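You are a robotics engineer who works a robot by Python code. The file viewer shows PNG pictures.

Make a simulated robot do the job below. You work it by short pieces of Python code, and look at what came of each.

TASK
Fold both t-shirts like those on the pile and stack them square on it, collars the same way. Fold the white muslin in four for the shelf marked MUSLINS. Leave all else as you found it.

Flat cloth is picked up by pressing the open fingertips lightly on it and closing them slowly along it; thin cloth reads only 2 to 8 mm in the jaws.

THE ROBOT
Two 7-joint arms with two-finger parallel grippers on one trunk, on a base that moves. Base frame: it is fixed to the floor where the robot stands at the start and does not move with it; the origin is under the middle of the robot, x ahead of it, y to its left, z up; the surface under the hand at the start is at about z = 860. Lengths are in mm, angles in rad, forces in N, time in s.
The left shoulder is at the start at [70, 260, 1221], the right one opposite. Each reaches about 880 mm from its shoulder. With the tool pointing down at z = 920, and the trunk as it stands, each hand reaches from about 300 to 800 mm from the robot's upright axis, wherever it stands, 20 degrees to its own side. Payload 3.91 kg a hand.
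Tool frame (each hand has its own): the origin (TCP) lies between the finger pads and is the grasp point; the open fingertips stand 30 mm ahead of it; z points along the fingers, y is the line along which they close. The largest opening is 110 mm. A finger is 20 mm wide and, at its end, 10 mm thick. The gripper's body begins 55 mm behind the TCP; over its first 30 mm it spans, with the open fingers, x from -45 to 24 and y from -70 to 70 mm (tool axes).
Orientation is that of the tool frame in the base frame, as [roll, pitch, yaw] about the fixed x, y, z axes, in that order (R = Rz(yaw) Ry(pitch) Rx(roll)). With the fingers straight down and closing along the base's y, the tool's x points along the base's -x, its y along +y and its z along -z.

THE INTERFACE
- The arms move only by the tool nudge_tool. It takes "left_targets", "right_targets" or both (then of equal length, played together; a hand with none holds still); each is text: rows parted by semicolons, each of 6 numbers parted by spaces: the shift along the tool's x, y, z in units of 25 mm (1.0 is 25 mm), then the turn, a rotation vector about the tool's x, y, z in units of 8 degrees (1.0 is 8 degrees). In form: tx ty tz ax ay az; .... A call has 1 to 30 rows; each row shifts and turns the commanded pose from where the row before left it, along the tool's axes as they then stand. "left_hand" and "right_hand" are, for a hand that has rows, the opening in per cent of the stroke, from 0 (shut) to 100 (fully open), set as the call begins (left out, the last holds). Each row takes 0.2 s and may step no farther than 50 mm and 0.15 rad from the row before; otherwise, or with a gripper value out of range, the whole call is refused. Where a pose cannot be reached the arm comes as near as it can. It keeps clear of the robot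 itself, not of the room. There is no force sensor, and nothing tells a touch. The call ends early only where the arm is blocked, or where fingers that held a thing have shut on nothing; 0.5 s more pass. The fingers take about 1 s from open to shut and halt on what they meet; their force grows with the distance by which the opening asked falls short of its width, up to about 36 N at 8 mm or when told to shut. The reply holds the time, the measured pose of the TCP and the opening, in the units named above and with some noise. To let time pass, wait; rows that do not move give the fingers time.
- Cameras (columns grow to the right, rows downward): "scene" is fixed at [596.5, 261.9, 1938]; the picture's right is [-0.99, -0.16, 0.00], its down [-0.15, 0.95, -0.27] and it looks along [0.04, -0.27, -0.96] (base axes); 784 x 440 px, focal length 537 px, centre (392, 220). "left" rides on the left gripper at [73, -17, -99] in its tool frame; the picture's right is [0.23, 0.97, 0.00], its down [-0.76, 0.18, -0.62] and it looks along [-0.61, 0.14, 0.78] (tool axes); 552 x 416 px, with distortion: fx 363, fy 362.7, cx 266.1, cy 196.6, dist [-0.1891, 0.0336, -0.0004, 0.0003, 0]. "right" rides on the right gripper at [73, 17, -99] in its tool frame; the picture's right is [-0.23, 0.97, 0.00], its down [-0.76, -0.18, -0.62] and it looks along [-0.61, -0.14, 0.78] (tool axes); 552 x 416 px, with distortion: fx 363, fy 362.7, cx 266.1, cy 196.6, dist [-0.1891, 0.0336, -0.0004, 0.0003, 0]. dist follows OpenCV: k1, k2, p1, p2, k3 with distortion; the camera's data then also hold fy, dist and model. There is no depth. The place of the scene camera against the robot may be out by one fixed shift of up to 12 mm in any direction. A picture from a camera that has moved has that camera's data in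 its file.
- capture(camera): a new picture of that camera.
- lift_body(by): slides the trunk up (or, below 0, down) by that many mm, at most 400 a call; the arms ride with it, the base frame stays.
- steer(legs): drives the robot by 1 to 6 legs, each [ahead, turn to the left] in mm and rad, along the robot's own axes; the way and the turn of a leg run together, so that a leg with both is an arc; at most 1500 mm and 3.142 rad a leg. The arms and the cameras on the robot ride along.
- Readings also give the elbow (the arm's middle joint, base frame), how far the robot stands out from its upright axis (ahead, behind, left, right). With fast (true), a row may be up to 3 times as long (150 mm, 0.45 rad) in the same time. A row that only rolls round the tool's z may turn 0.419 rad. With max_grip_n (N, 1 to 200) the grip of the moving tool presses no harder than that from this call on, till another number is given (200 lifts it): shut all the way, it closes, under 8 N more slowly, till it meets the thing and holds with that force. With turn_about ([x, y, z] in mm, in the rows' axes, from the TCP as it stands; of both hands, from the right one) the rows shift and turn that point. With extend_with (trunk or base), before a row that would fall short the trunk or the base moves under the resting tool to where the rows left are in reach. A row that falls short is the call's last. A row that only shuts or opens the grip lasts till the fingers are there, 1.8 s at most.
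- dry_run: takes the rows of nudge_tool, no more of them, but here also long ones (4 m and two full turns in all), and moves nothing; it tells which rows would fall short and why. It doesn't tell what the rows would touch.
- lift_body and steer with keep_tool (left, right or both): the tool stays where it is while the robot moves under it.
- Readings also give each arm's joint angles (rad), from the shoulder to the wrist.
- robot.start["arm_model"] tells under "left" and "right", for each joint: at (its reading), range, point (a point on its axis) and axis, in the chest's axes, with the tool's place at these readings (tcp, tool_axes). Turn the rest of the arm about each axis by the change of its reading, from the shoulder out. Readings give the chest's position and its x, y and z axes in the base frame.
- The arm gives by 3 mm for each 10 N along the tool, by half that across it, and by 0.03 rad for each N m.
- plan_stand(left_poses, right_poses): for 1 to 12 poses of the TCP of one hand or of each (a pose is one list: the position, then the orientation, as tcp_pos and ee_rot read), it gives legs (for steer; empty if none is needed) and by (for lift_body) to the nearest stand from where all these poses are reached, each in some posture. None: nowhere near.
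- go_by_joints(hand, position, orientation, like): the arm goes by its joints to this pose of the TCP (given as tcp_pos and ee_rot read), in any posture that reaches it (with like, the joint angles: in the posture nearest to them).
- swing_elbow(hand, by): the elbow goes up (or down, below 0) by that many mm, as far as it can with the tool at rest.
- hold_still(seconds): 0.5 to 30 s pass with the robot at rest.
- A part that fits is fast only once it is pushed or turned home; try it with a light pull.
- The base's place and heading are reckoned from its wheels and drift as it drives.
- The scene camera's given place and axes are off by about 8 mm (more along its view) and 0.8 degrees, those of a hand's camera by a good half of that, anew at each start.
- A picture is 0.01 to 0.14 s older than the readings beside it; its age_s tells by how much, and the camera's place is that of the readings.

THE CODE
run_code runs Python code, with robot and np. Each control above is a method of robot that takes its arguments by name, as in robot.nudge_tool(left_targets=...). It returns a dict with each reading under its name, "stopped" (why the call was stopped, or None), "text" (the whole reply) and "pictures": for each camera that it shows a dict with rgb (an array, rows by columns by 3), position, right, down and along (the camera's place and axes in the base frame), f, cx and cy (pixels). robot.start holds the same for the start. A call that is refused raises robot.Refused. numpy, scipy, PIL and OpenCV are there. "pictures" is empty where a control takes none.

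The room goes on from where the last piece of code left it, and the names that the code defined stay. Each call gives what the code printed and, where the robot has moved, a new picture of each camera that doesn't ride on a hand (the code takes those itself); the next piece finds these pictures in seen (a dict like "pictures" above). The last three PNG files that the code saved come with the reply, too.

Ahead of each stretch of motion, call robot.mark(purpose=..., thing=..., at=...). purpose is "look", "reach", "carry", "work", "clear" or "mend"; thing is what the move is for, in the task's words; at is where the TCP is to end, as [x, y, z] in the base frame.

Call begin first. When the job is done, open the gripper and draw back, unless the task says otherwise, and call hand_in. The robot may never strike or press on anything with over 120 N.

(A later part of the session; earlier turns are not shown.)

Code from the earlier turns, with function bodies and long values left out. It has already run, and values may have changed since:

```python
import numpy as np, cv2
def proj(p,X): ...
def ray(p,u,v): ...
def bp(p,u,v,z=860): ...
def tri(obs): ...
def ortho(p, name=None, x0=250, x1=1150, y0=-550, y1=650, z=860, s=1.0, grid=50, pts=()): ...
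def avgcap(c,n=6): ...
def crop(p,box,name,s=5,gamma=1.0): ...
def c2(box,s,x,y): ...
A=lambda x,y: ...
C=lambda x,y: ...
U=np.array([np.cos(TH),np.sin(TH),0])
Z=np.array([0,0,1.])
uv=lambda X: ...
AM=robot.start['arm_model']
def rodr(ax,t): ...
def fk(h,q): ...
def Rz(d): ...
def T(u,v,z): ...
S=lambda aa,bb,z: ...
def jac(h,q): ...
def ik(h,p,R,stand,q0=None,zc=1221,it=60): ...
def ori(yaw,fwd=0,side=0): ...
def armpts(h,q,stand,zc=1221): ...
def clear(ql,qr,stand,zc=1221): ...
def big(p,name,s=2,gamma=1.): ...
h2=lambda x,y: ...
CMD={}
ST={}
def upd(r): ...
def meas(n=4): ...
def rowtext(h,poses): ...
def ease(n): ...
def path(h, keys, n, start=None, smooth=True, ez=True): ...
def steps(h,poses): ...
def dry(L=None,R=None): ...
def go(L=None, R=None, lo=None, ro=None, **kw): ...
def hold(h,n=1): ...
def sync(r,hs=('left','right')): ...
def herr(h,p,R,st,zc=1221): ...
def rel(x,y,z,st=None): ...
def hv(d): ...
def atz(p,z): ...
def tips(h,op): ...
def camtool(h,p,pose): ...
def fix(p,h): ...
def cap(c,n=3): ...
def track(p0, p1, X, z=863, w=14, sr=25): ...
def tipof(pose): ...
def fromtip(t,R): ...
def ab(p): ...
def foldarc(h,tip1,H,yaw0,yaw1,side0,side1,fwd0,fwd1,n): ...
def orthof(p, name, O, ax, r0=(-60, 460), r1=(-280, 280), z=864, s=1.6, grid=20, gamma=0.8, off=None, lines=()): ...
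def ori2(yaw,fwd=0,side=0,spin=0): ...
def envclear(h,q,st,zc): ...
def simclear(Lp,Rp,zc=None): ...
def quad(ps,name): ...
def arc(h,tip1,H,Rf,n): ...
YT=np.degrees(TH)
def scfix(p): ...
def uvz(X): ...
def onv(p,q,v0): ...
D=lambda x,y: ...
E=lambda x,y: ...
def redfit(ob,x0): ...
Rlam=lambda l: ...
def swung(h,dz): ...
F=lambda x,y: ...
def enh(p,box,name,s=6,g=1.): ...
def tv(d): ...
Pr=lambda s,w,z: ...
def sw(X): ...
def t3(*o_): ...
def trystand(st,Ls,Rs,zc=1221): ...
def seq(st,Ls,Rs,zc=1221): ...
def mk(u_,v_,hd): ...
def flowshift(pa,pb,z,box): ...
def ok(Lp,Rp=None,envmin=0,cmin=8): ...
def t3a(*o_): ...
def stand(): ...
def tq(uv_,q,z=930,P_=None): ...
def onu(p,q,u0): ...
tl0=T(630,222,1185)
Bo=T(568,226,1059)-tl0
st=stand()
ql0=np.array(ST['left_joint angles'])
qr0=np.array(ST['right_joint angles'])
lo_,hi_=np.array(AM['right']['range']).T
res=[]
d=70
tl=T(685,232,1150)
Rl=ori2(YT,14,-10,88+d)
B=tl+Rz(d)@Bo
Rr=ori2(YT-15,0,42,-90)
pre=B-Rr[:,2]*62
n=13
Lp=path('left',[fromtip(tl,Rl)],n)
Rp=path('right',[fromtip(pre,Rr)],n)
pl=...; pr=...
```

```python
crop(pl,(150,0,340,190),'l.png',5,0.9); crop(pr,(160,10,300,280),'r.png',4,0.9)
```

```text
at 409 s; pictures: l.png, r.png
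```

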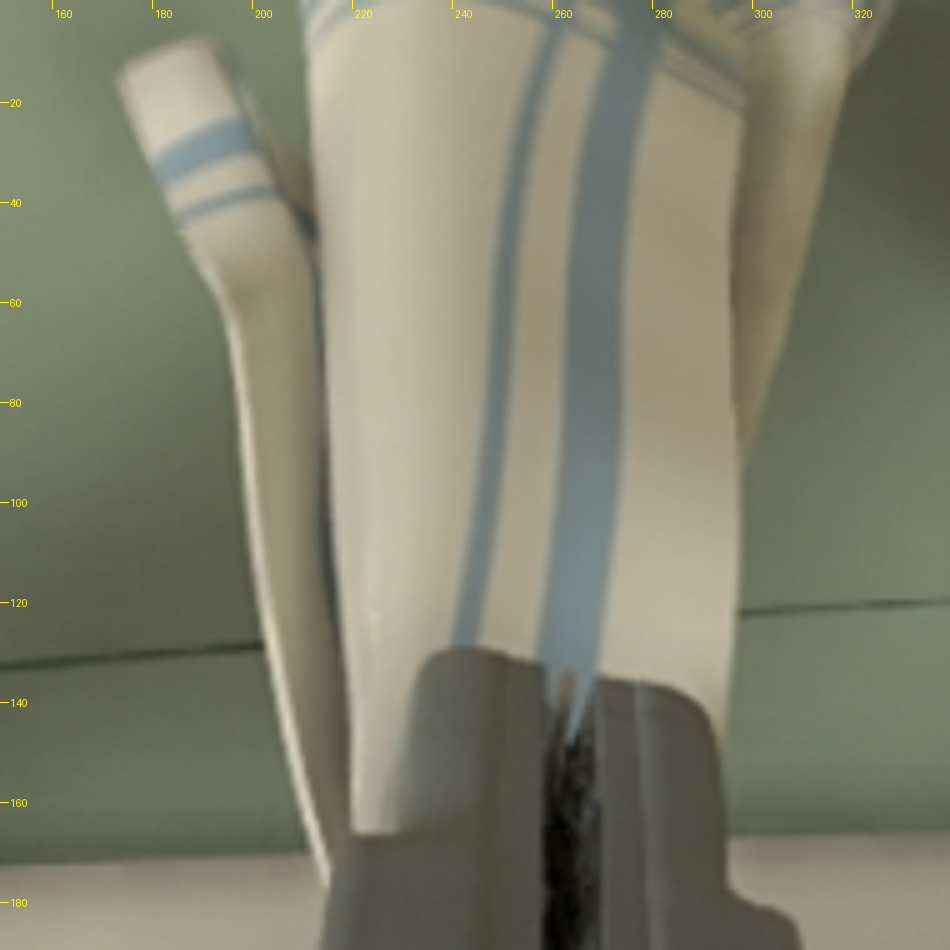

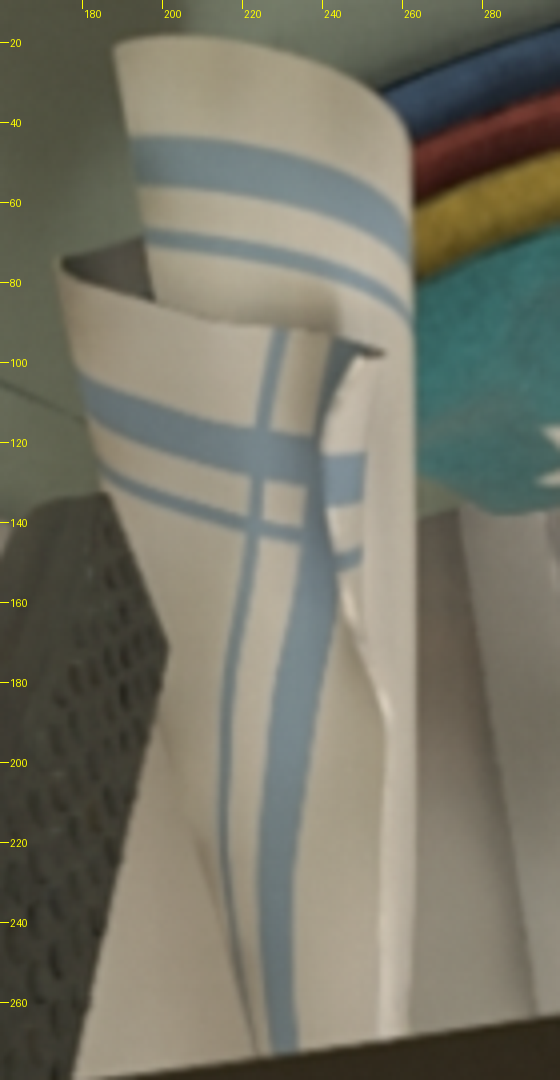

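```python
def intool(h,X):
    p,R=CMD[h]; return (R.T@(X-tipof(CMD[h]))).round(0)
for nm,a,b in [('corner',(173,15),(249,99)),('thick edge',(181,34),(240,126)),('thin edge',(185,44),(243,150)),('bend',(194,62),(255,188)),('lip root',(190,7),(255,98))]:
    X,res_=tri([(pl,*a),(pr,*b)]); print(nm,uvz(X),res_,intool('right',X))
# epipolar of right panel features into left picture
for nm,b in [('thickcross',(238,125)),('thincross',(222,141)),('panel left',(175,75))]:
    d=ray(pr,*b); print(nm,[(t,proj(pl,pr['position']+t*d).round(0).tolist(),uvz(pr['position']+t*d).tolist()) for t in (200,220,240,260)])
```

```text
corner [ 666.  162. 1037.] [1.3 1.3] [-0. -9. 45.]
thick edge [ 676.  167. 1047.] [1.2 1.2] [-13. -17.  43.]
thin edge [ 678.  173. 1058.] [0.7 0.7] [-24. -18.  39.]
bend [ 680.  184. 1077.] [1.1 1.1] [-46. -17.  32.]
lip root [ 666.  172. 1031.] [0.2 0.2] [-4. -7. 56.]
thickcross [(200, [195.0, 32.0], [679.0, 175.0, 1042.0]), (220, [225.0, 34.0], [687.0, 191.0, 1035.0]), (240, [253.0, 36.0], [696.0, 208.0, 1027.0]), (260, [280.0, 38.0], [704.0, 225.0, 1020.0])]
thincross [(200, [194.0, 51.0], [689.0, 172.0, 1049.0]), (220, [223.0, 54.0], [698.0, 189.0, 1042.0]), (240, [251.0, 57.0], [708.0, 205.0, 1035.0]), (260, [277.0, 61.0], [717.0, 222.0, 1029.0])]
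panel left [(200, [180.0, 41.0], [698.0, 148.0, 1015.0]), (220, [204.0, 44.0], [708.0, 162.0, 1005.0]), (240, [226.0, 46.0], [719.0, 176.0, 995.0]), (260, [248.0, 48.0], [729.0, 189.0, 985.0])]
at 409 s; pictures: none, as the robot has not moved
```

```python
G0=T(682,173,1046)-tl   # grasp point on flap, rel. to left tip
for dl,dy,tilt,ul in [(24,-35,42,700),(24,-35,38,700),(24,-30,42,690),(24,-35,42,710),(24,-30,42,700)]:
    tl2=T(ul,236,1150); Rl=ori2(YT,14,-10,158+dl); G=tl2+Rz(dl)@G0
    Rr=ori2(YT+dy,0,tilt,-90); pre=G-Rr[:,2]*45
    Lp=path('left',[fromtip(tl2,Rl)],6); Rp=path('right',[fromtip(pre,Rr)],6)
    print(dl,dy,tilt,ul,uvz(G),uvz(pre)); print(ok(Lp,Rp))
```

```text
24 -35 42 700 [ 721.  181. 1046.] [ 704.  156. 1079.]
clear 67 at 5 ikerr 0 0 env {'l_up': (63, 5), 'r_up': (80, 5), 'r_low': (85, 5)} qend [ 2.13  0.27 -1.72  1.66 -1.26  0.37  2.85] [ 1.92  0.44 -1.72  2.14 -0.98 -0.33  2.51]
L steps [3.22 0.09]
R steps [11.38  0.07]
every row is in reach
True
24 -35 38 700 [ 721.  181. 1046.] [ 705.  158. 1081.]
clear 57 at 5 ikerr 0 0 env {'l_up': (63, 5), 'r_up': (71, 5), 'r_low': (80, 5)} qend [ 2.13  0.27 -1.72  1.66 -1.26  0.37  2.85] [ 1.95  0.41 -1.72  2.08 -1.01 -0.23  2.51]
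L steps [3.22 0.09]
R steps [12.24  0.07]
every row is in reach
True
24 -30 42 690 [ 711.  181. 1046.] [ 696.  155. 1079.]
clear 70 at 5 ikerr 0 0 env {'l_up': (72, 5), 'r_low': (86, 5), 'r_up': (86, 5)} qend [ 2.14  0.29 -1.71  1.71 -1.26  0.37  2.89] [ 1.91  0.48 -1.7   2.15 -0.94 -0.29  2.4 ]
L steps [1.33 0.09]
R steps [10.01  0.05]
every row is in reach
True
24 -35 42 710 [ 731.  181. 1046.] [ 714.  156. 1079.]
clear 67 at 5 ikerr 0 0 env {'l_up': (55, 5), 'r_low': (75, 5), 'r_up': (83, 5)} qend [ 2.13  0.26 -1.73  1.62 -1.25  0.38  2.82] [ 1.91  0.45 -1.71  2.1  -0.97 -0.32  2.47]
L steps [5.25 0.09]
R steps [13.24  0.07]
every row is in reach
True
24 -30 42 700 [ 721.  181. 1046.] [ 706.  155. 1079.]
clear 70 at 5 ikerr 0 0 env {'l_up': (63, 5), 'r_low': (76, 5), 'r_up': (89, 5)} qend [ 2.13  0.27 -1.72  1.66 -1.26  0.37  2.85] [ 1.9   0.48 -1.7   2.11 -0.93 -0.27  2.36]
L steps [3.22 0.09]
R steps [11.86  0.05]
every row is in reach
True
at 409 s; pictures: scene
```

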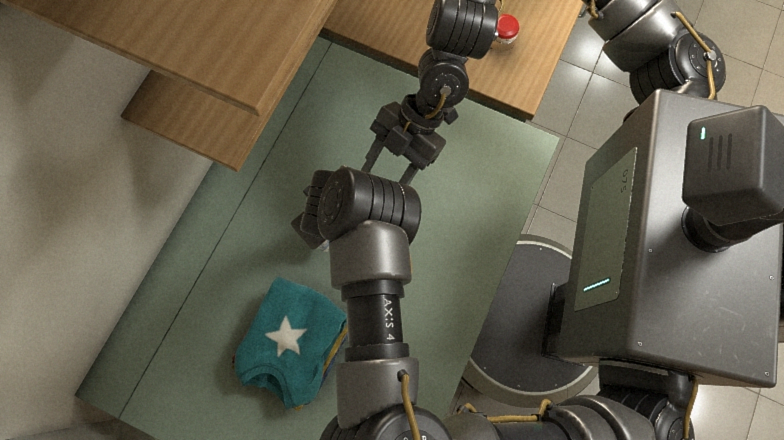

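```python
dl=24; tl2=T(692,236,1150); Rl=ori2(YT,14,-10,158+dl); G=tl2+Rz(dl)@G0
Rr=ori2(YT-37,0,43,-90); pre=G-Rr[:,2]*42
Lp=path('left',[fromtip(tl2,Rl)],6); Rp=path('right',[fromtip(pre,Rr)],6)
if ok(Lp,Rp):
    robot.mark(purpose='reach',thing='second corner of the white muslin',at=Rp[-1][0].tolist())
    r=go(Lp,Rp,ro=42)
    pl=cap('left'); pr=cap('right')
    big(pl,'l.png',2); big(pr,'r.png',2)
```

```text
clear 68 at 5 ikerr 0 0 env {'l_up': (70, 5), 'r_up': (77, 5)} qend [ 2.14  0.29 -1.71  1.7  -1.26  0.37  2.88] [ 1.93  0.42 -1.73  2.18 -1.   -0.39  2.59]
L steps [1.67 0.09]
R steps [9.91 0.08]
every row is in reach
left at [724.1, 50.3, 1178.6] err [-0.2 -0.4 -0.1] [ 3. -2.  3.] open 2.5 q [2.131, 0.283, -1.698, 1.7, -1.269, 0.361, 2.883] elb [480. 481.] 1415.0
right at [696.7, -44.8, 1098.7] err [-0.1  0.2  0. ] [-2.  0.  2.] open 42.1 q [1.936, 0.417, -1.731, 2.18, -0.995, -0.386, 2.595] elb [ 650. -221.] 1344.0
at 411 s; pictures: scene, l.png, r.png
```

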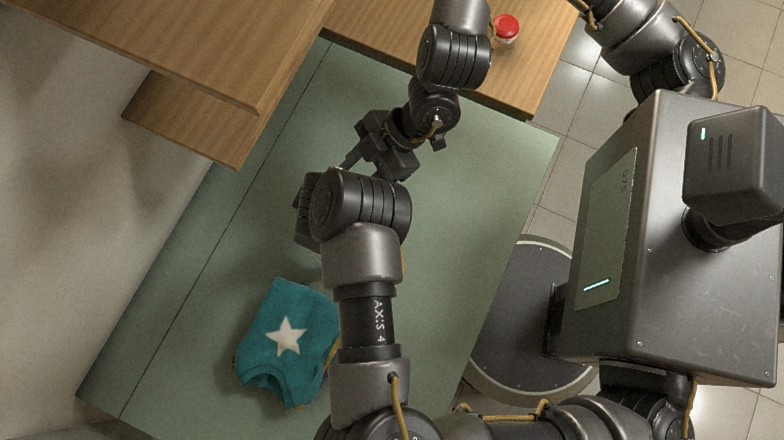

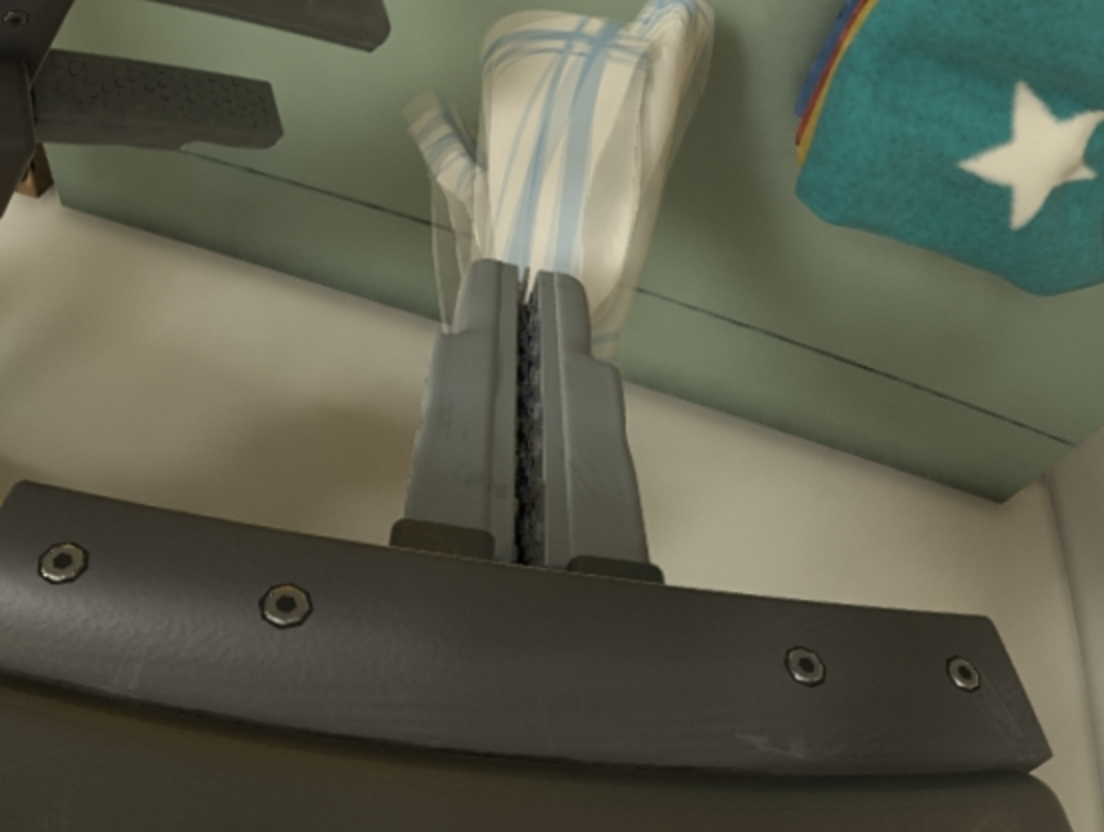

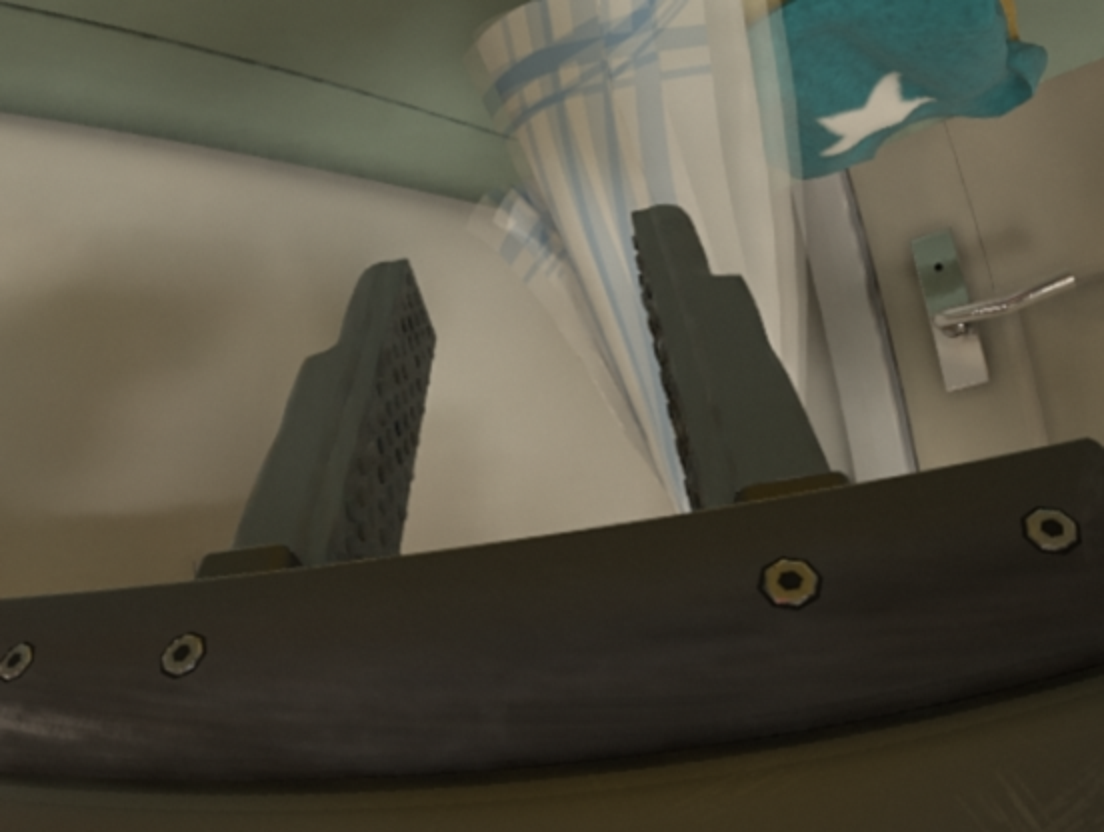

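```python
pa=cap('right',1); pb=cap('right',1); print(np.abs(pa['rgb'].astype(float)-pb['rgb']).mean())
pl=cap('left',2); pr=cap('right',2)
big(pl,'l.png',2); big(pr,'r.png',2)
```

```text
3.14615413647343
at 415 s; pictures: l.png, r.png
```

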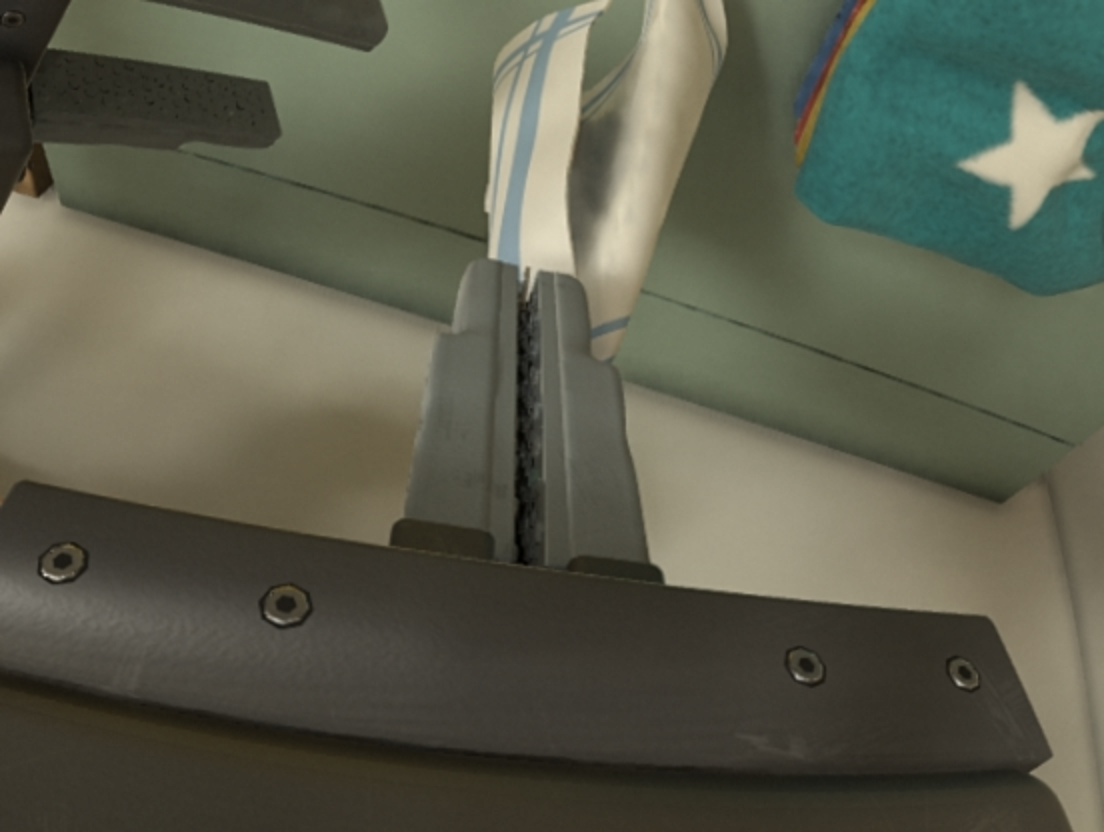

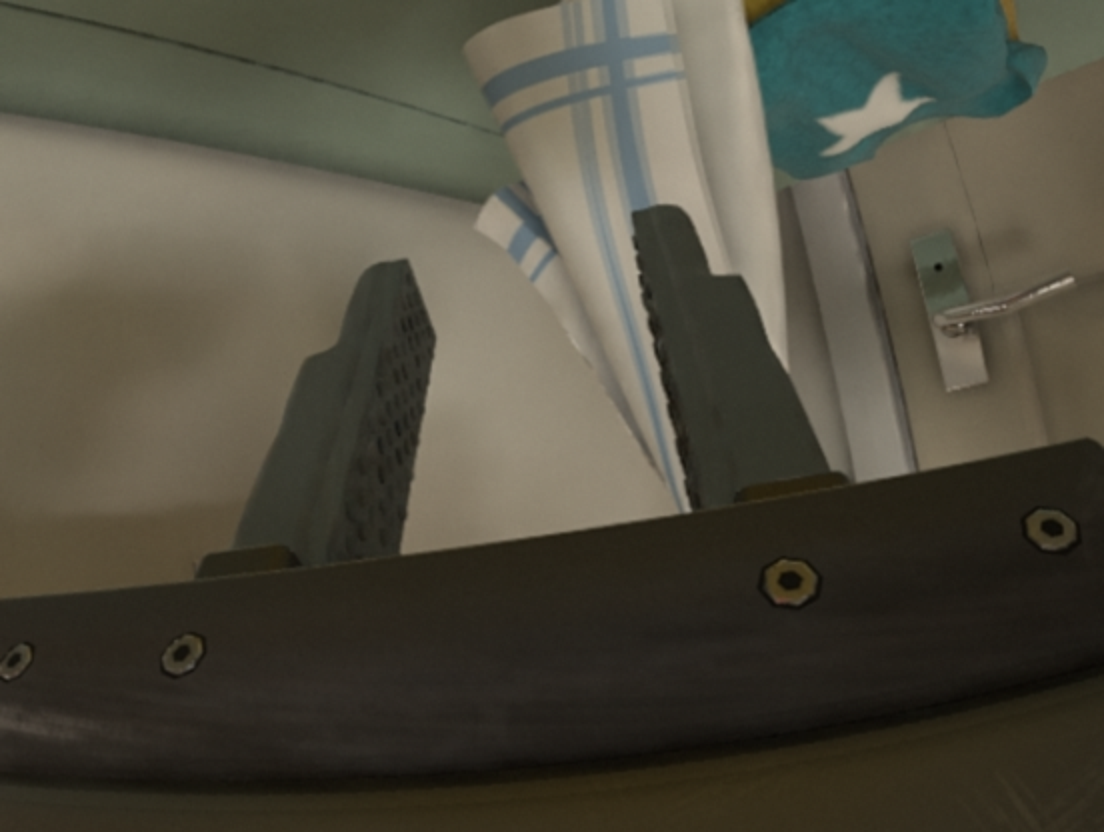

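```python
pl=cap('left',3); pr=cap('right',3)
crop(pl,(220,0,380,190),'l.png',5,0.9); crop(pr,(220,0,410,200),'r.png',5,0.8)
```

```text
at 417 s; pictures: l.png, r.png
```

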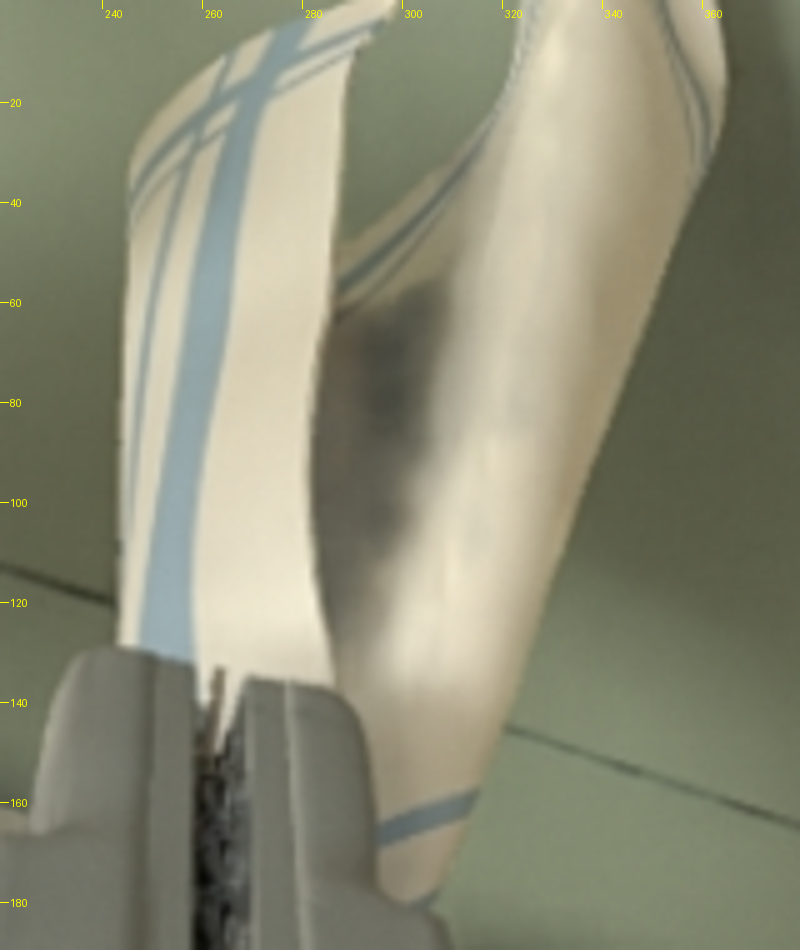

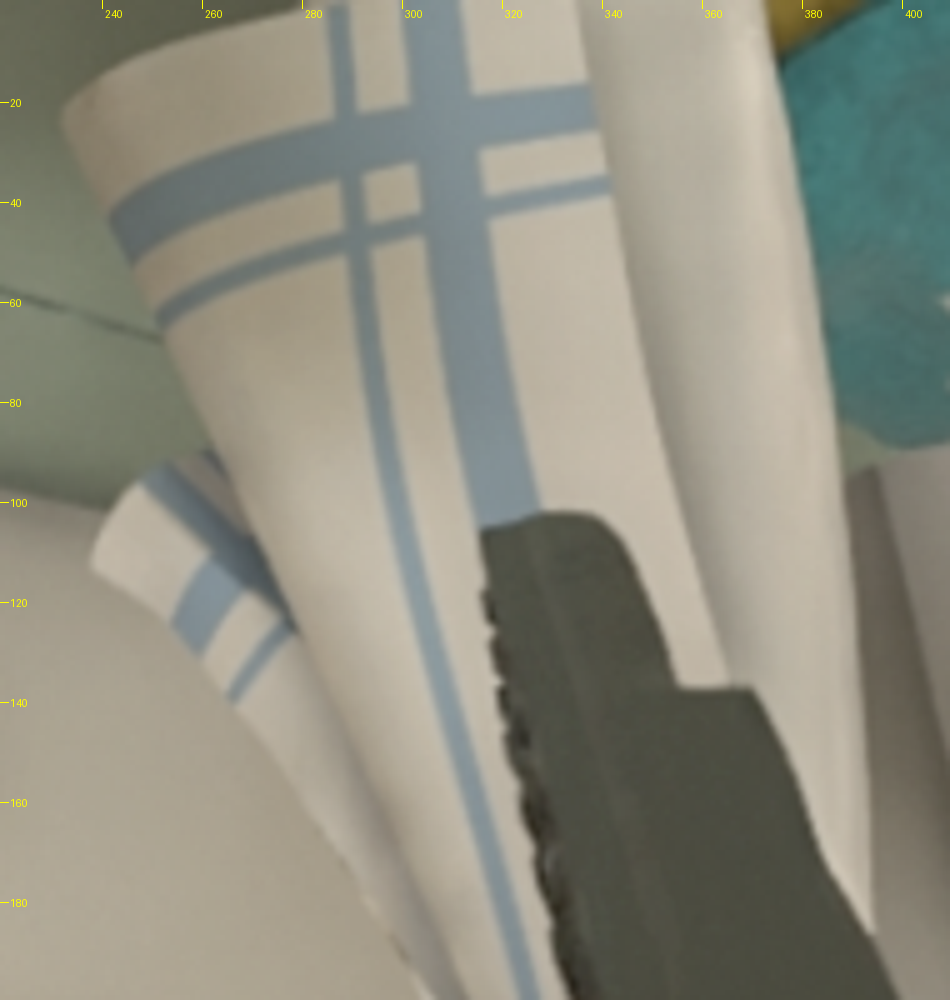

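```python
PA={}
for nm,a,b in [('thickcross',(270,17),(308,25)),('thincross',(257,29),(291,47)),('edge thick',(297,3),(338,20)),('edge thin',(294,7),(341,36)),('thin x thick',(260,20),(289,28)),('thick x thin',(269,21),(310,43)),('edge up',(286,60),(357,105)),('edge up2',(282,90),(365,135))]:
    X,res_=tri([(pl,*a),(pr,*b)]); PA[nm]=X; print(nm,uvz(X),res_,intool('right',X))
for nm,b in [('B',(238,111)),('Bthickcross',(265,110))]:
    d=ray(pr,*b); print(nm,[(t,proj(pl,pr['position']+t*d).round(0).tolist(),uvz(pr['position']+t*d).tolist()) for t in (210,230,250,270)])
```

```text
thickcross [ 699.  210. 1002.] [1.2 1.2] [19. 29. 84.]
thincross [ 708.  204. 1013.] [0.2 0.2] [12. 18. 77.]
edge thick [687. 225. 998.] [0.9 0.9] [18. 48. 90.]
edge thin [ 686.  225. 1009.] [1.4 1.4] [11. 48. 82.]
thin x thick [ 706.  203. 1002.] [0.3 0.3] [21. 19. 83.]
thick x thin [ 700.  211. 1012.] [0.4 0.4] [12. 29. 77.]
edge up [ 698.  233. 1050.] [4.9 4.9] [-27.  44.  61.]
edge up2 [ 703.  238. 1069.] [8.8 8.8] [-45.  43.  52.]
B [(210, [220.0, 82.0], [743.0, 190.0, 1040.0]), (230, [236.0, 95.0], [757.0, 202.0, 1032.0]), (250, [251.0, 107.0], [770.0, 214.0, 1024.0]), (270, [264.0, 119.0], [784.0, 227.0, 1016.0])]
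Bthickcross [(210, [236.0, 76.0], [733.0, 201.0, 1041.0]), (230, [254.0, 90.0], [745.0, 214.0, 1034.0]), (250, [269.0, 102.0], [758.0, 228.0, 1026.0]), (270, [283.0, 114.0], [771.0, 241.0, 1018.0])]
at 417 s; pictures: none, as the robot has not moved
```

```python
tl3=T(625,240,1150); Rl=CMD['left'][1]; B=T(755,202,1033)+tl3-tl2
Rr=ori2(YT+3,0,42,-90); pre=B-Rr[:,2]*52+Z*4
print(uvz(B),uvz(pre))
n=10
Lp=path('left',[fromtip(tl3,Rl)],n); Rp=path('right',[fromtip(pre,Rr)],n)
if ok(Lp,Rp):
    robot.mark(purpose='reach',thing='second corner of the white muslin',at=Rp[-1][0].tolist())
    r=go(Lp,Rp)
    import time; time.sleep(1.5)
    pl=cap('left',1); pr=cap('right',1)
    big(pl,'l.png',2); big(pr,'r.png',2)
```

```text
[ 688.  206. 1033.] [ 690.  171. 1076.]
clear 68 at 0 ikerr 15 0 env {'l_up': (73, 0), 'r_up': (80, 0), 'r_low': (51, 9)} qend [ 2.04  0.37 -1.46  1.92 -1.45  0.33  2.98] [ 1.82  0.53 -1.69  1.9  -0.76  0.19  1.68]
L steps [8.48 0.  ]
R steps [1.51 0.09]
left hand would fall short: row 8, 9 (row 8: joint 5, 7 at its end (1 is at the shoulder); short by 6.0 mm and 0.0 rad; another posture of the arm reaches the last pose; with extend_with the robot looks for a place from which the rows are in reach)
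at 417 s; pictures: scene
```

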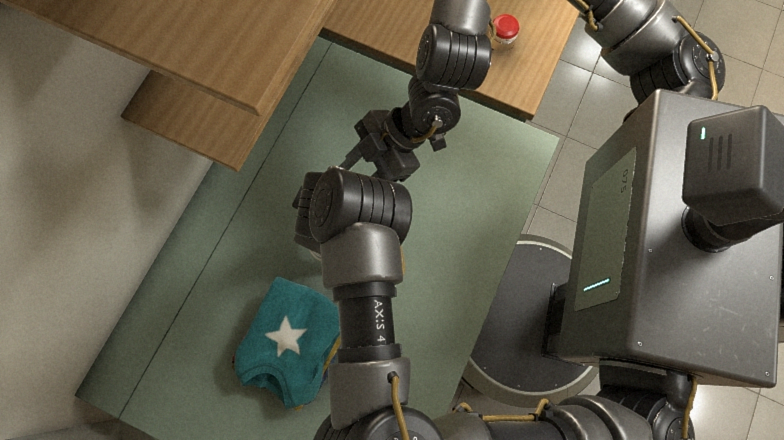

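```python
tl3=T(635,245,1150); Rl=Rz(-15)@CMD['left'][1]; B=tl3+Rz(-15)@(T(755,202,1033)-tl2)
Rr=ori2(YT-12,0,42,-90); pre=B-Rr[:,2]*50+Z*4
print(uvz(B),uvz(pre))
n=10
Lp=path('left',[fromtip(tl3,Rl)],n); Rp=path('right',[fromtip(pre,Rr)],n)
if ok(Lp,Rp):
    robot.mark(purpose='reach',thing='second corner of the white muslin',at=Rp[-1][0].tolist())
    r=go(Lp,Rp)
    import time; time.sleep(1.5)
    pl=cap('left',1); pr=cap('right',1)
    big(pl,'l.png',2); big(pr,'r.png',2)
```

```text
[ 687.  196. 1033.] [ 680.  163. 1074.]
clear 69 at 0 ikerr 0 0 env {'l_up': (73, 0), 'r_up': (78, 0), 'r_low': (79, 9)} qend [ 2.14  0.4  -1.65  1.92 -1.24  0.41  2.75] [ 1.85  0.54 -1.68  2.08 -0.81 -0.08  2.  ]
L steps [7.13 0.03]
R steps [1.05 0.06]
every row is in reach
left at [673.3, 75.7, 1178.3] err [-0.4  0.  -0.4] [-0. -3. -2.] open 2.5 q [2.15, 0.405, -1.655, 1.922, -1.227, 0.408, 2.754] elb [456. 521.] 1416.0
right at [689.6, -41.0, 1096.2] err [-0.2  0.2 -0.3] [ 4. -3. -1.] open 42.1 q [1.834, 0.541, -1.667, 2.082, -0.822, -0.093, 2.004] elb [ 652. -265.] 1306.0
at 420 s; pictures: scene, l.png, r.png
```

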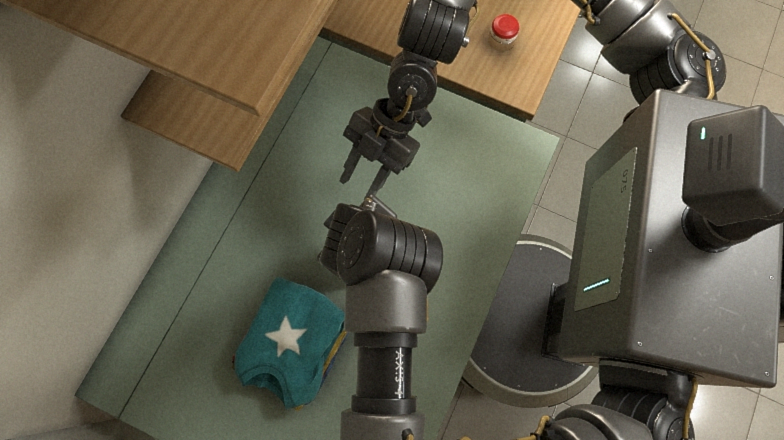

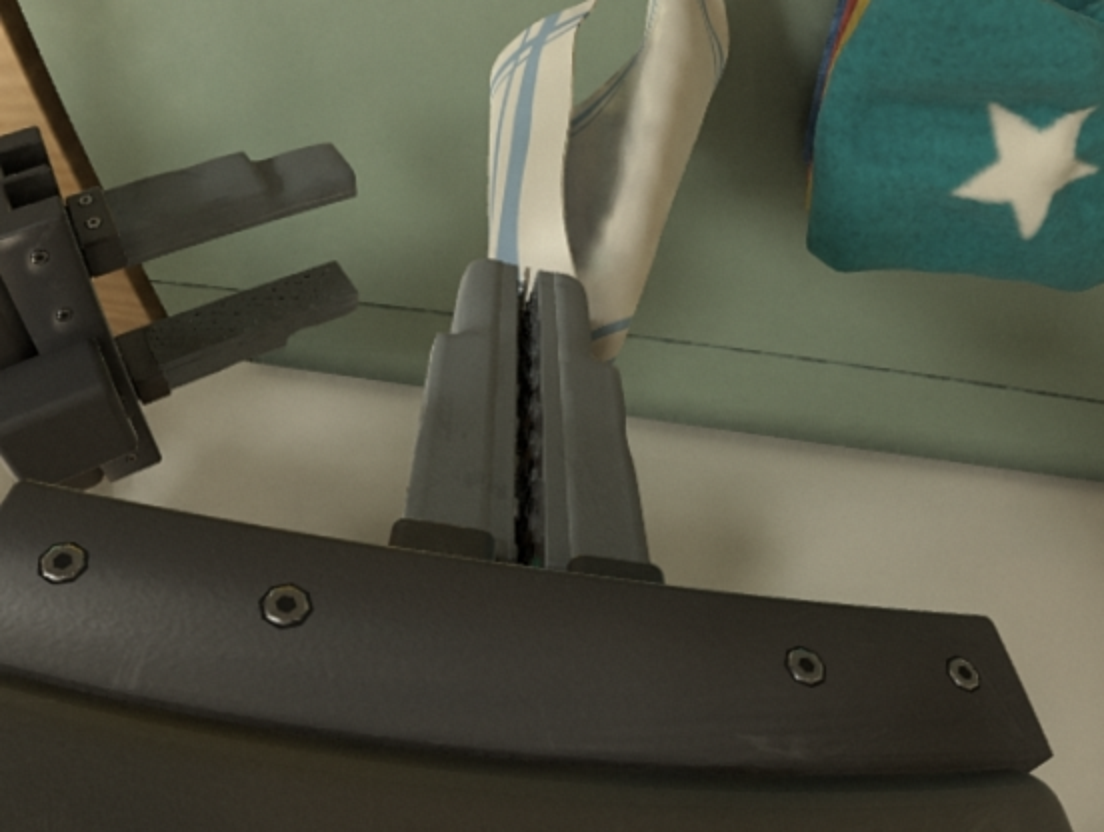

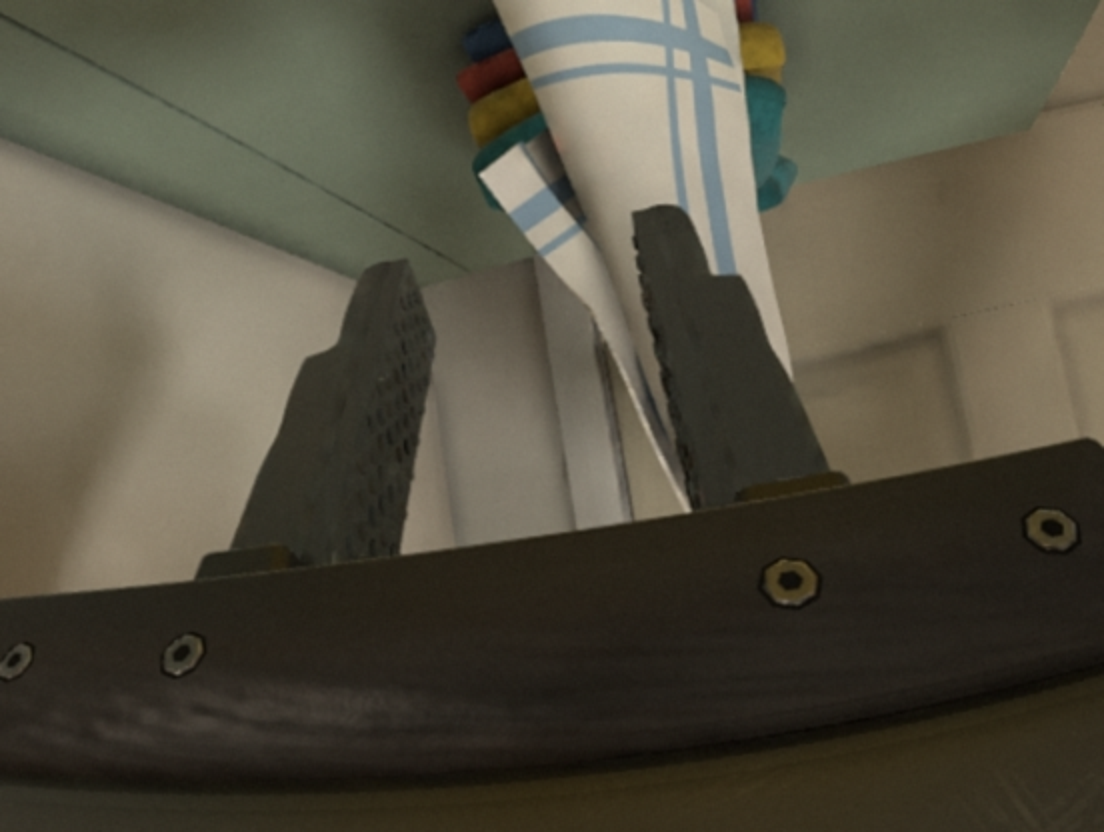

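```python
pr=cap('right',3); pl=cap('left',2)
crop(pr,(220,0,410,260),'r.png',4,0.8)
pc,Rc=CMD['right']; p0=np.array([696.8,-45.0,1098.7]); R0=ori2(YT-37,0,43,-90)
def movecam(p,Rm,f):
    q=dict(p); q['position']=f(np.array(p['position']))
    for k in('right','down','along'): q[k]=Rm@np.array(p[k])
    return q
Rm=R0@Rc.T; old=movecam(pr,Rm,lambda X:p0+Rm@(X-pc))
old2=movecam(old,Rz(-15),lambda X:tl3+Rz(-15)@(X-tl2))
print(uvz(old2['position']),uvz(pr['position']))
for nm,a,b in [('B',(238,111),(239,87)),('thick edge',(257,127),(259,111)),('thin edge',(266,139),(271,127)),('Athickcross',(308,25),(347,21)),('Athincross',(291,47),(336,35))]:
    X,res_=tri([(old2,*a),(pr,*b)]); print(nm,uvz(X),res_,intool('right',X),proj(pl,X).round())
print(uvz(tl3+Rz(-15)@(PA['thickcross']-tl2)))
```

```text
[ 500.   99. 1121.] [ 634.   34. 1120.]
B [ 703.  203. 1026.] [0.5 0.5] [  0. -14.  65.] [250. 108.]
thick edge [ 697.  212. 1039.] [0.4 0.4] [-15.  -6.  60.] [256. 112.]
thin edge [ 693.  214. 1049.] [0.5 0.5] [-22.  -1.  54.] [256. 116.]
Athickcross [639. 222. 997.] [0.8 0.8] [15. 52. 91.] [279.  19.]
Athincross [ 647.  213. 1009.] [0.5 0.5] [13. 43. 76.] [263.  34.]
[ 635.  218. 1002.]
at 420 s; pictures: r.png
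```

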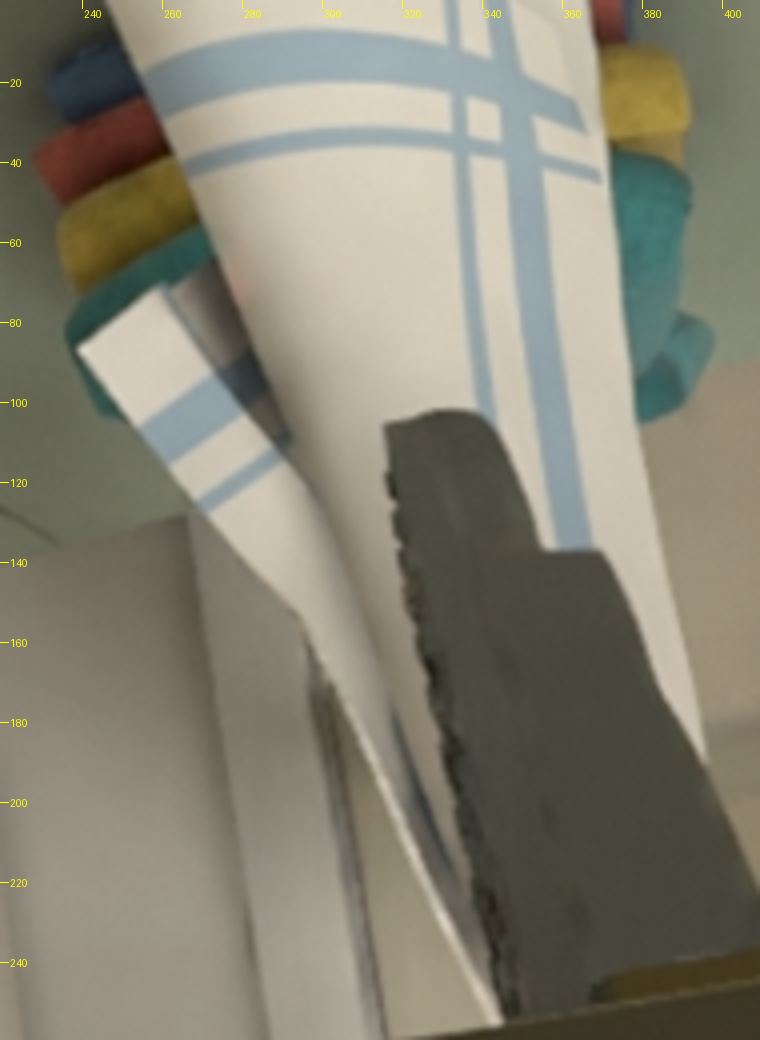

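```python
pc,Rc=CMD['right']; tc=tipof(CMD['right'])
def ontz(p,q,z):
    d=ray(p,*q); n_=Rc[:,2]; t=(z-(p['position']-tc)@n_)/(d@n_); return p['position']+t*d
for nm,q,z in [('root0',(260,72),70),('root1',(278,98),65),('root2',(295,120),58),('Afold',(275,65),72),('Afold',(290,100),68),('Afold',(262,35),75)]:
    print(nm,intool('right',ontz(pr,q,z)))
Rr=ori2(YT-4,0,42,-63)
print(Rc.T@Rr)
Gm=tc+Rc@np.array([-10,-8,62.])     # middle of the jaws where they pass the lip
pre=Gm-Rr[:,2]*22; end=Gm+Rr[:,2]*16
Rp=path('right',[fromtip(pre,Rr)+(0.62,),fromtip(end,Rr)+(1,)],9)
print(uvz(end))
if ok(None,Rp):
    robot.mark(purpose='reach',thing='second corner of the white muslin',at=Rp[-1][0].tolist())
    r=go(None,Rp,ro=32)
    time.sleep(.5)
    pl=cap('left',1); pr=cap('right',1)
    big(pl,'l.png',2); big(pr,'r.png',2)
```

```text
root0 [ 4. -2. 70.]
root1 [-12.   5.  65.]
root2 [-24.  12.  58.]
Afold [ 5.  7. 72.]
Afold [-16.  11.  68.]
Afold [22.  4. 75.]
[[ 0.84  0.54  0.  ]
 [-0.54  0.84  0.09]
 [ 0.05 -0.08  1.  ]]
[ 699.  220. 1023.]
clear 91 at 0 ikerr 0 0 env {'r_low': (60, 4)} qend [ 2.15  0.41 -1.66  1.92 -1.23  0.41  2.75] [ 1.74  0.4  -1.75  1.84 -0.7  -0.01  1.29]
R steps [12.04  0.13]
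every row is in reach
right at [725.5, 7.7, 1044.7] err [-0.   0.1 -0.5] [ 1.  2. -1.] open 32.2 q [1.749, 0.396, -1.77, 1.84, -0.677, -0.005, 1.295] elb [ 668. -209.] 1279.0
at 423 s; pictures: scene, l.png, r.png
```

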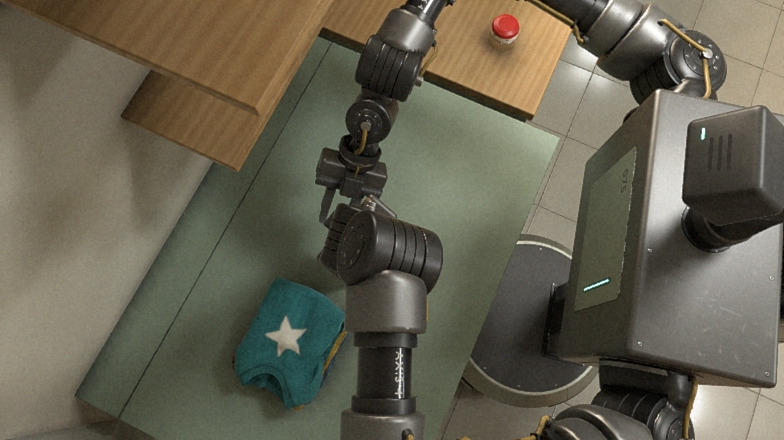

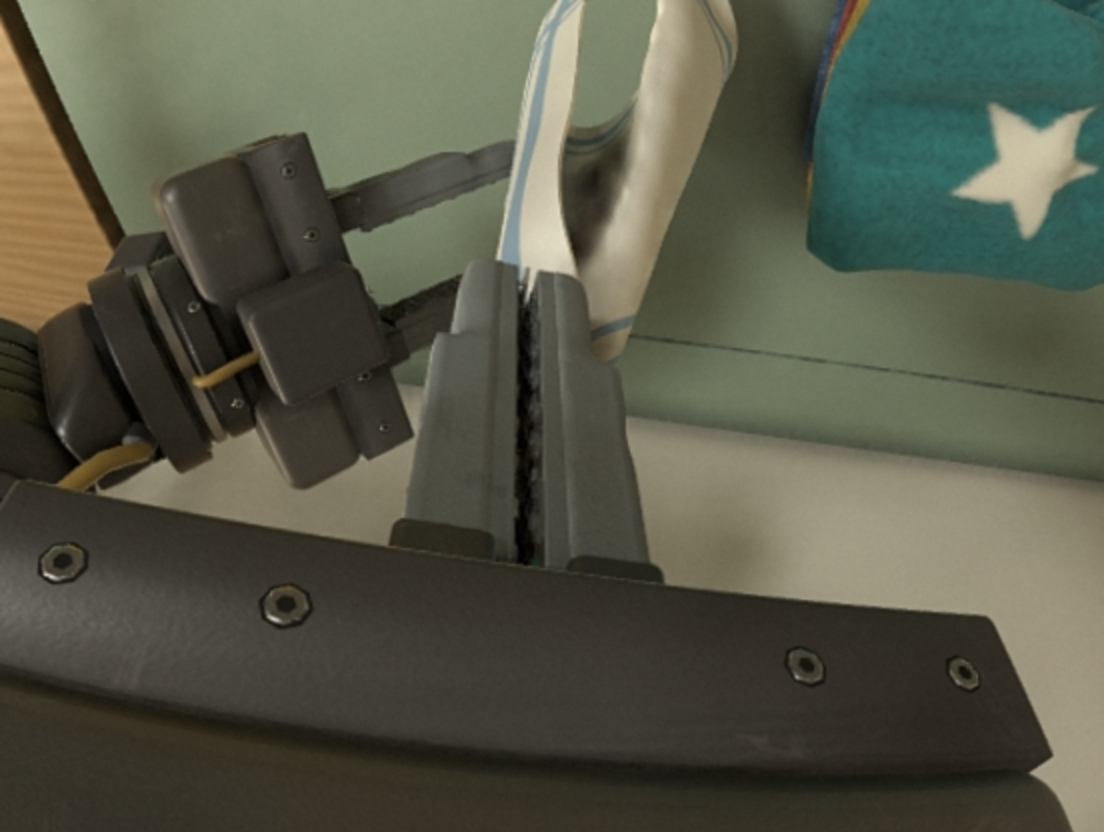

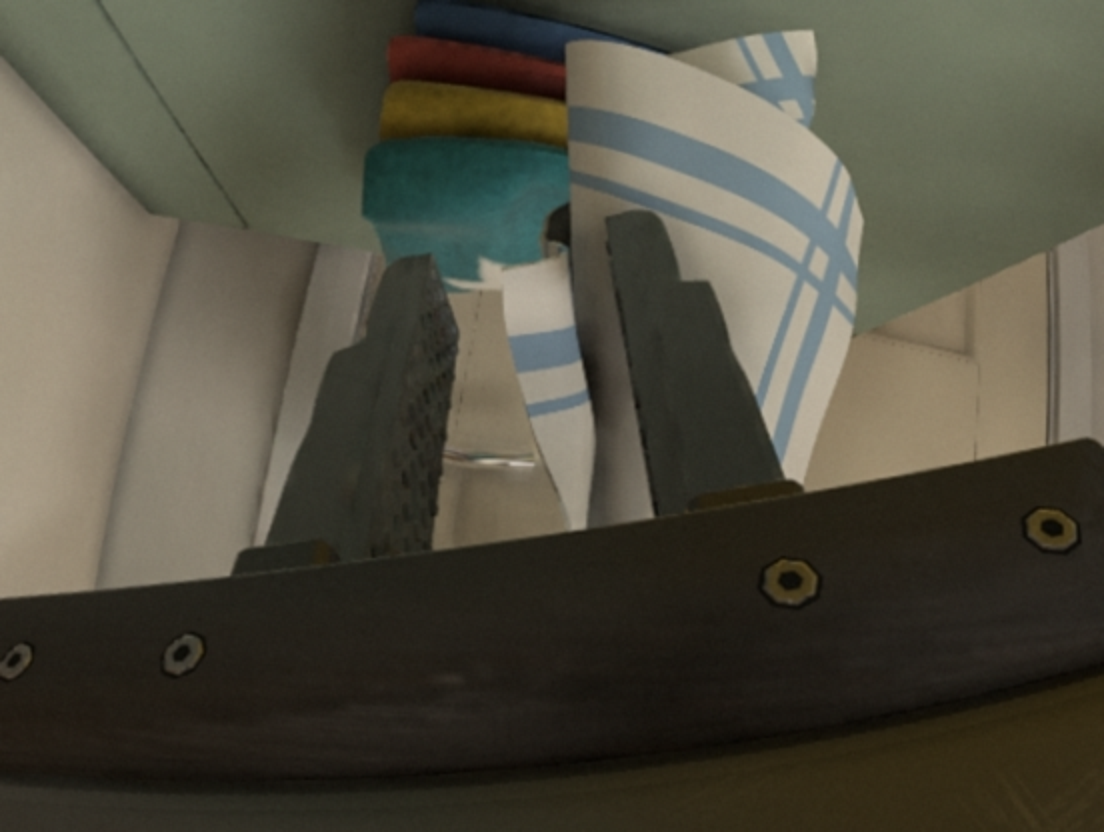

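```python
pr=cap('right',3); pl=cap('left',3)
crop(pr,(190,80,370,280),'r.png',5,0.7); crop(pl,(160,0,380,200),'l.png',4,0.8)
pc,Rc=CMD['right']; tc=tipof(CMD['right'])
for z in(-20,-10,0,10,20):
    a=ontz(pr,(251,135),z); b=ontz(pr,(264,207),z-10); c=ontz(pr,(257,177),z-4)
    print(z,intool('right',a),intool('right',b),np.linalg.norm(a-b).round(1),np.linalg.norm(a-c).round(1), intool('right',ontz(pr,(290,170),z+3)))
```

```text
-20 [ 14.  -1. -20.] [ -9.  -2. -30.] 25.1 14.8 [ -5.   9. -17.]
-10 [  9.  -2. -10.] [-17.  -4. -20.] 27.8 16.4 [-12.   8.  -7.]
0 [ 3. -4.  0.] [-26.  -6. -10.] 30.6 18.0 [-19.   7.   3.]
10 [-2. -6. 10.] [-34.  -8.   0.] 33.4 19.6 [-26.   6.  13.]
20 [-7. -8. 20.] [-42. -10.  10.] 36.3 21.2 [-32.   6.  23.]
at 423 s; pictures: r.png, l.png
```

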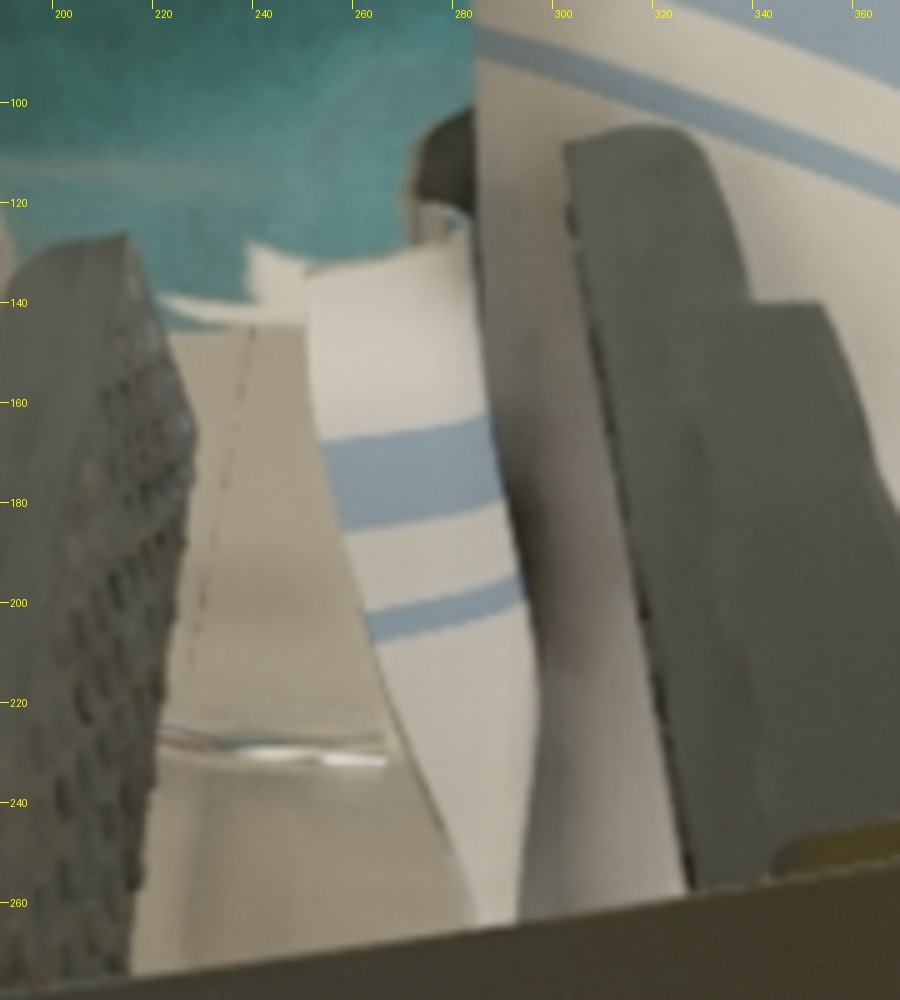

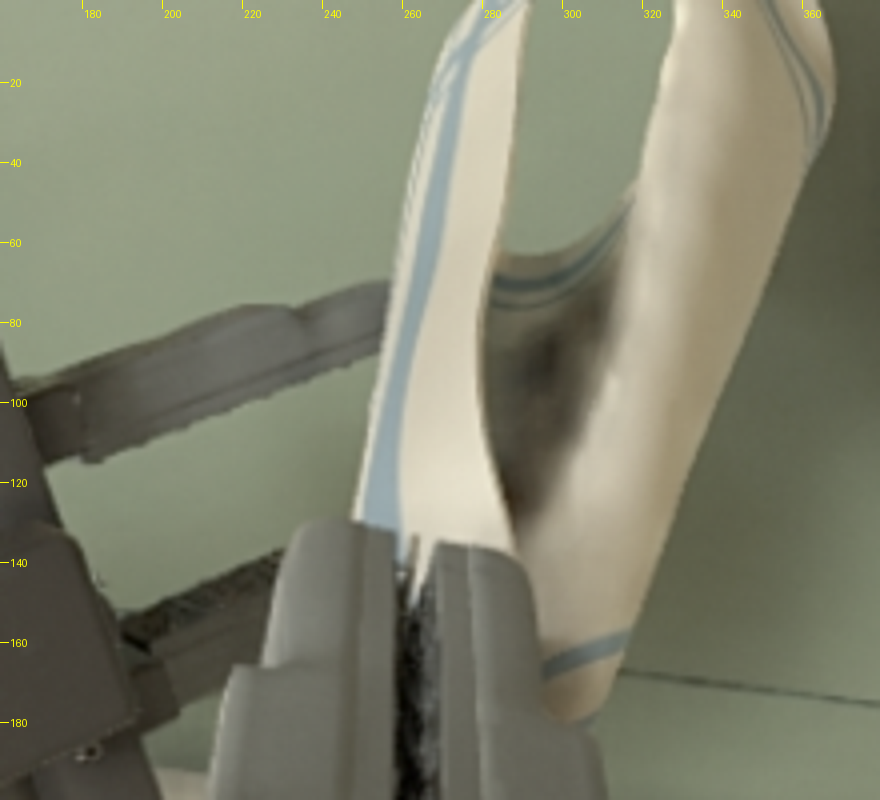

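```python
Rp=path('right',[fromtip(tc+Rc@np.array([0,2.5,2.5]),Rc)],4)+[fromtip(tc+Rc@np.array([0,2.5,2.5]),Rc)]*3
robot.mark(purpose='reach',thing='second corner of the white muslin',at=Rp[-1][0].tolist())
r=go(None,Rp,ro=0,max_grip_n=20)
pr=cap('right',2); pl=cap('left',2)
big(pl,'l.png',2); big(pr,'r.png',2)
```

```text
right at [723.0, 9.1, 1042.5] err [-0.7 -0.  -0.1] [ 3.  3. -1.] open 8.9 q [1.744, 0.394, -1.77, 1.847, -0.677, -0.016, 1.297] elb [ 668. -209.] 1277.0
at 425 s; pictures: scene, l.png, r.png
```

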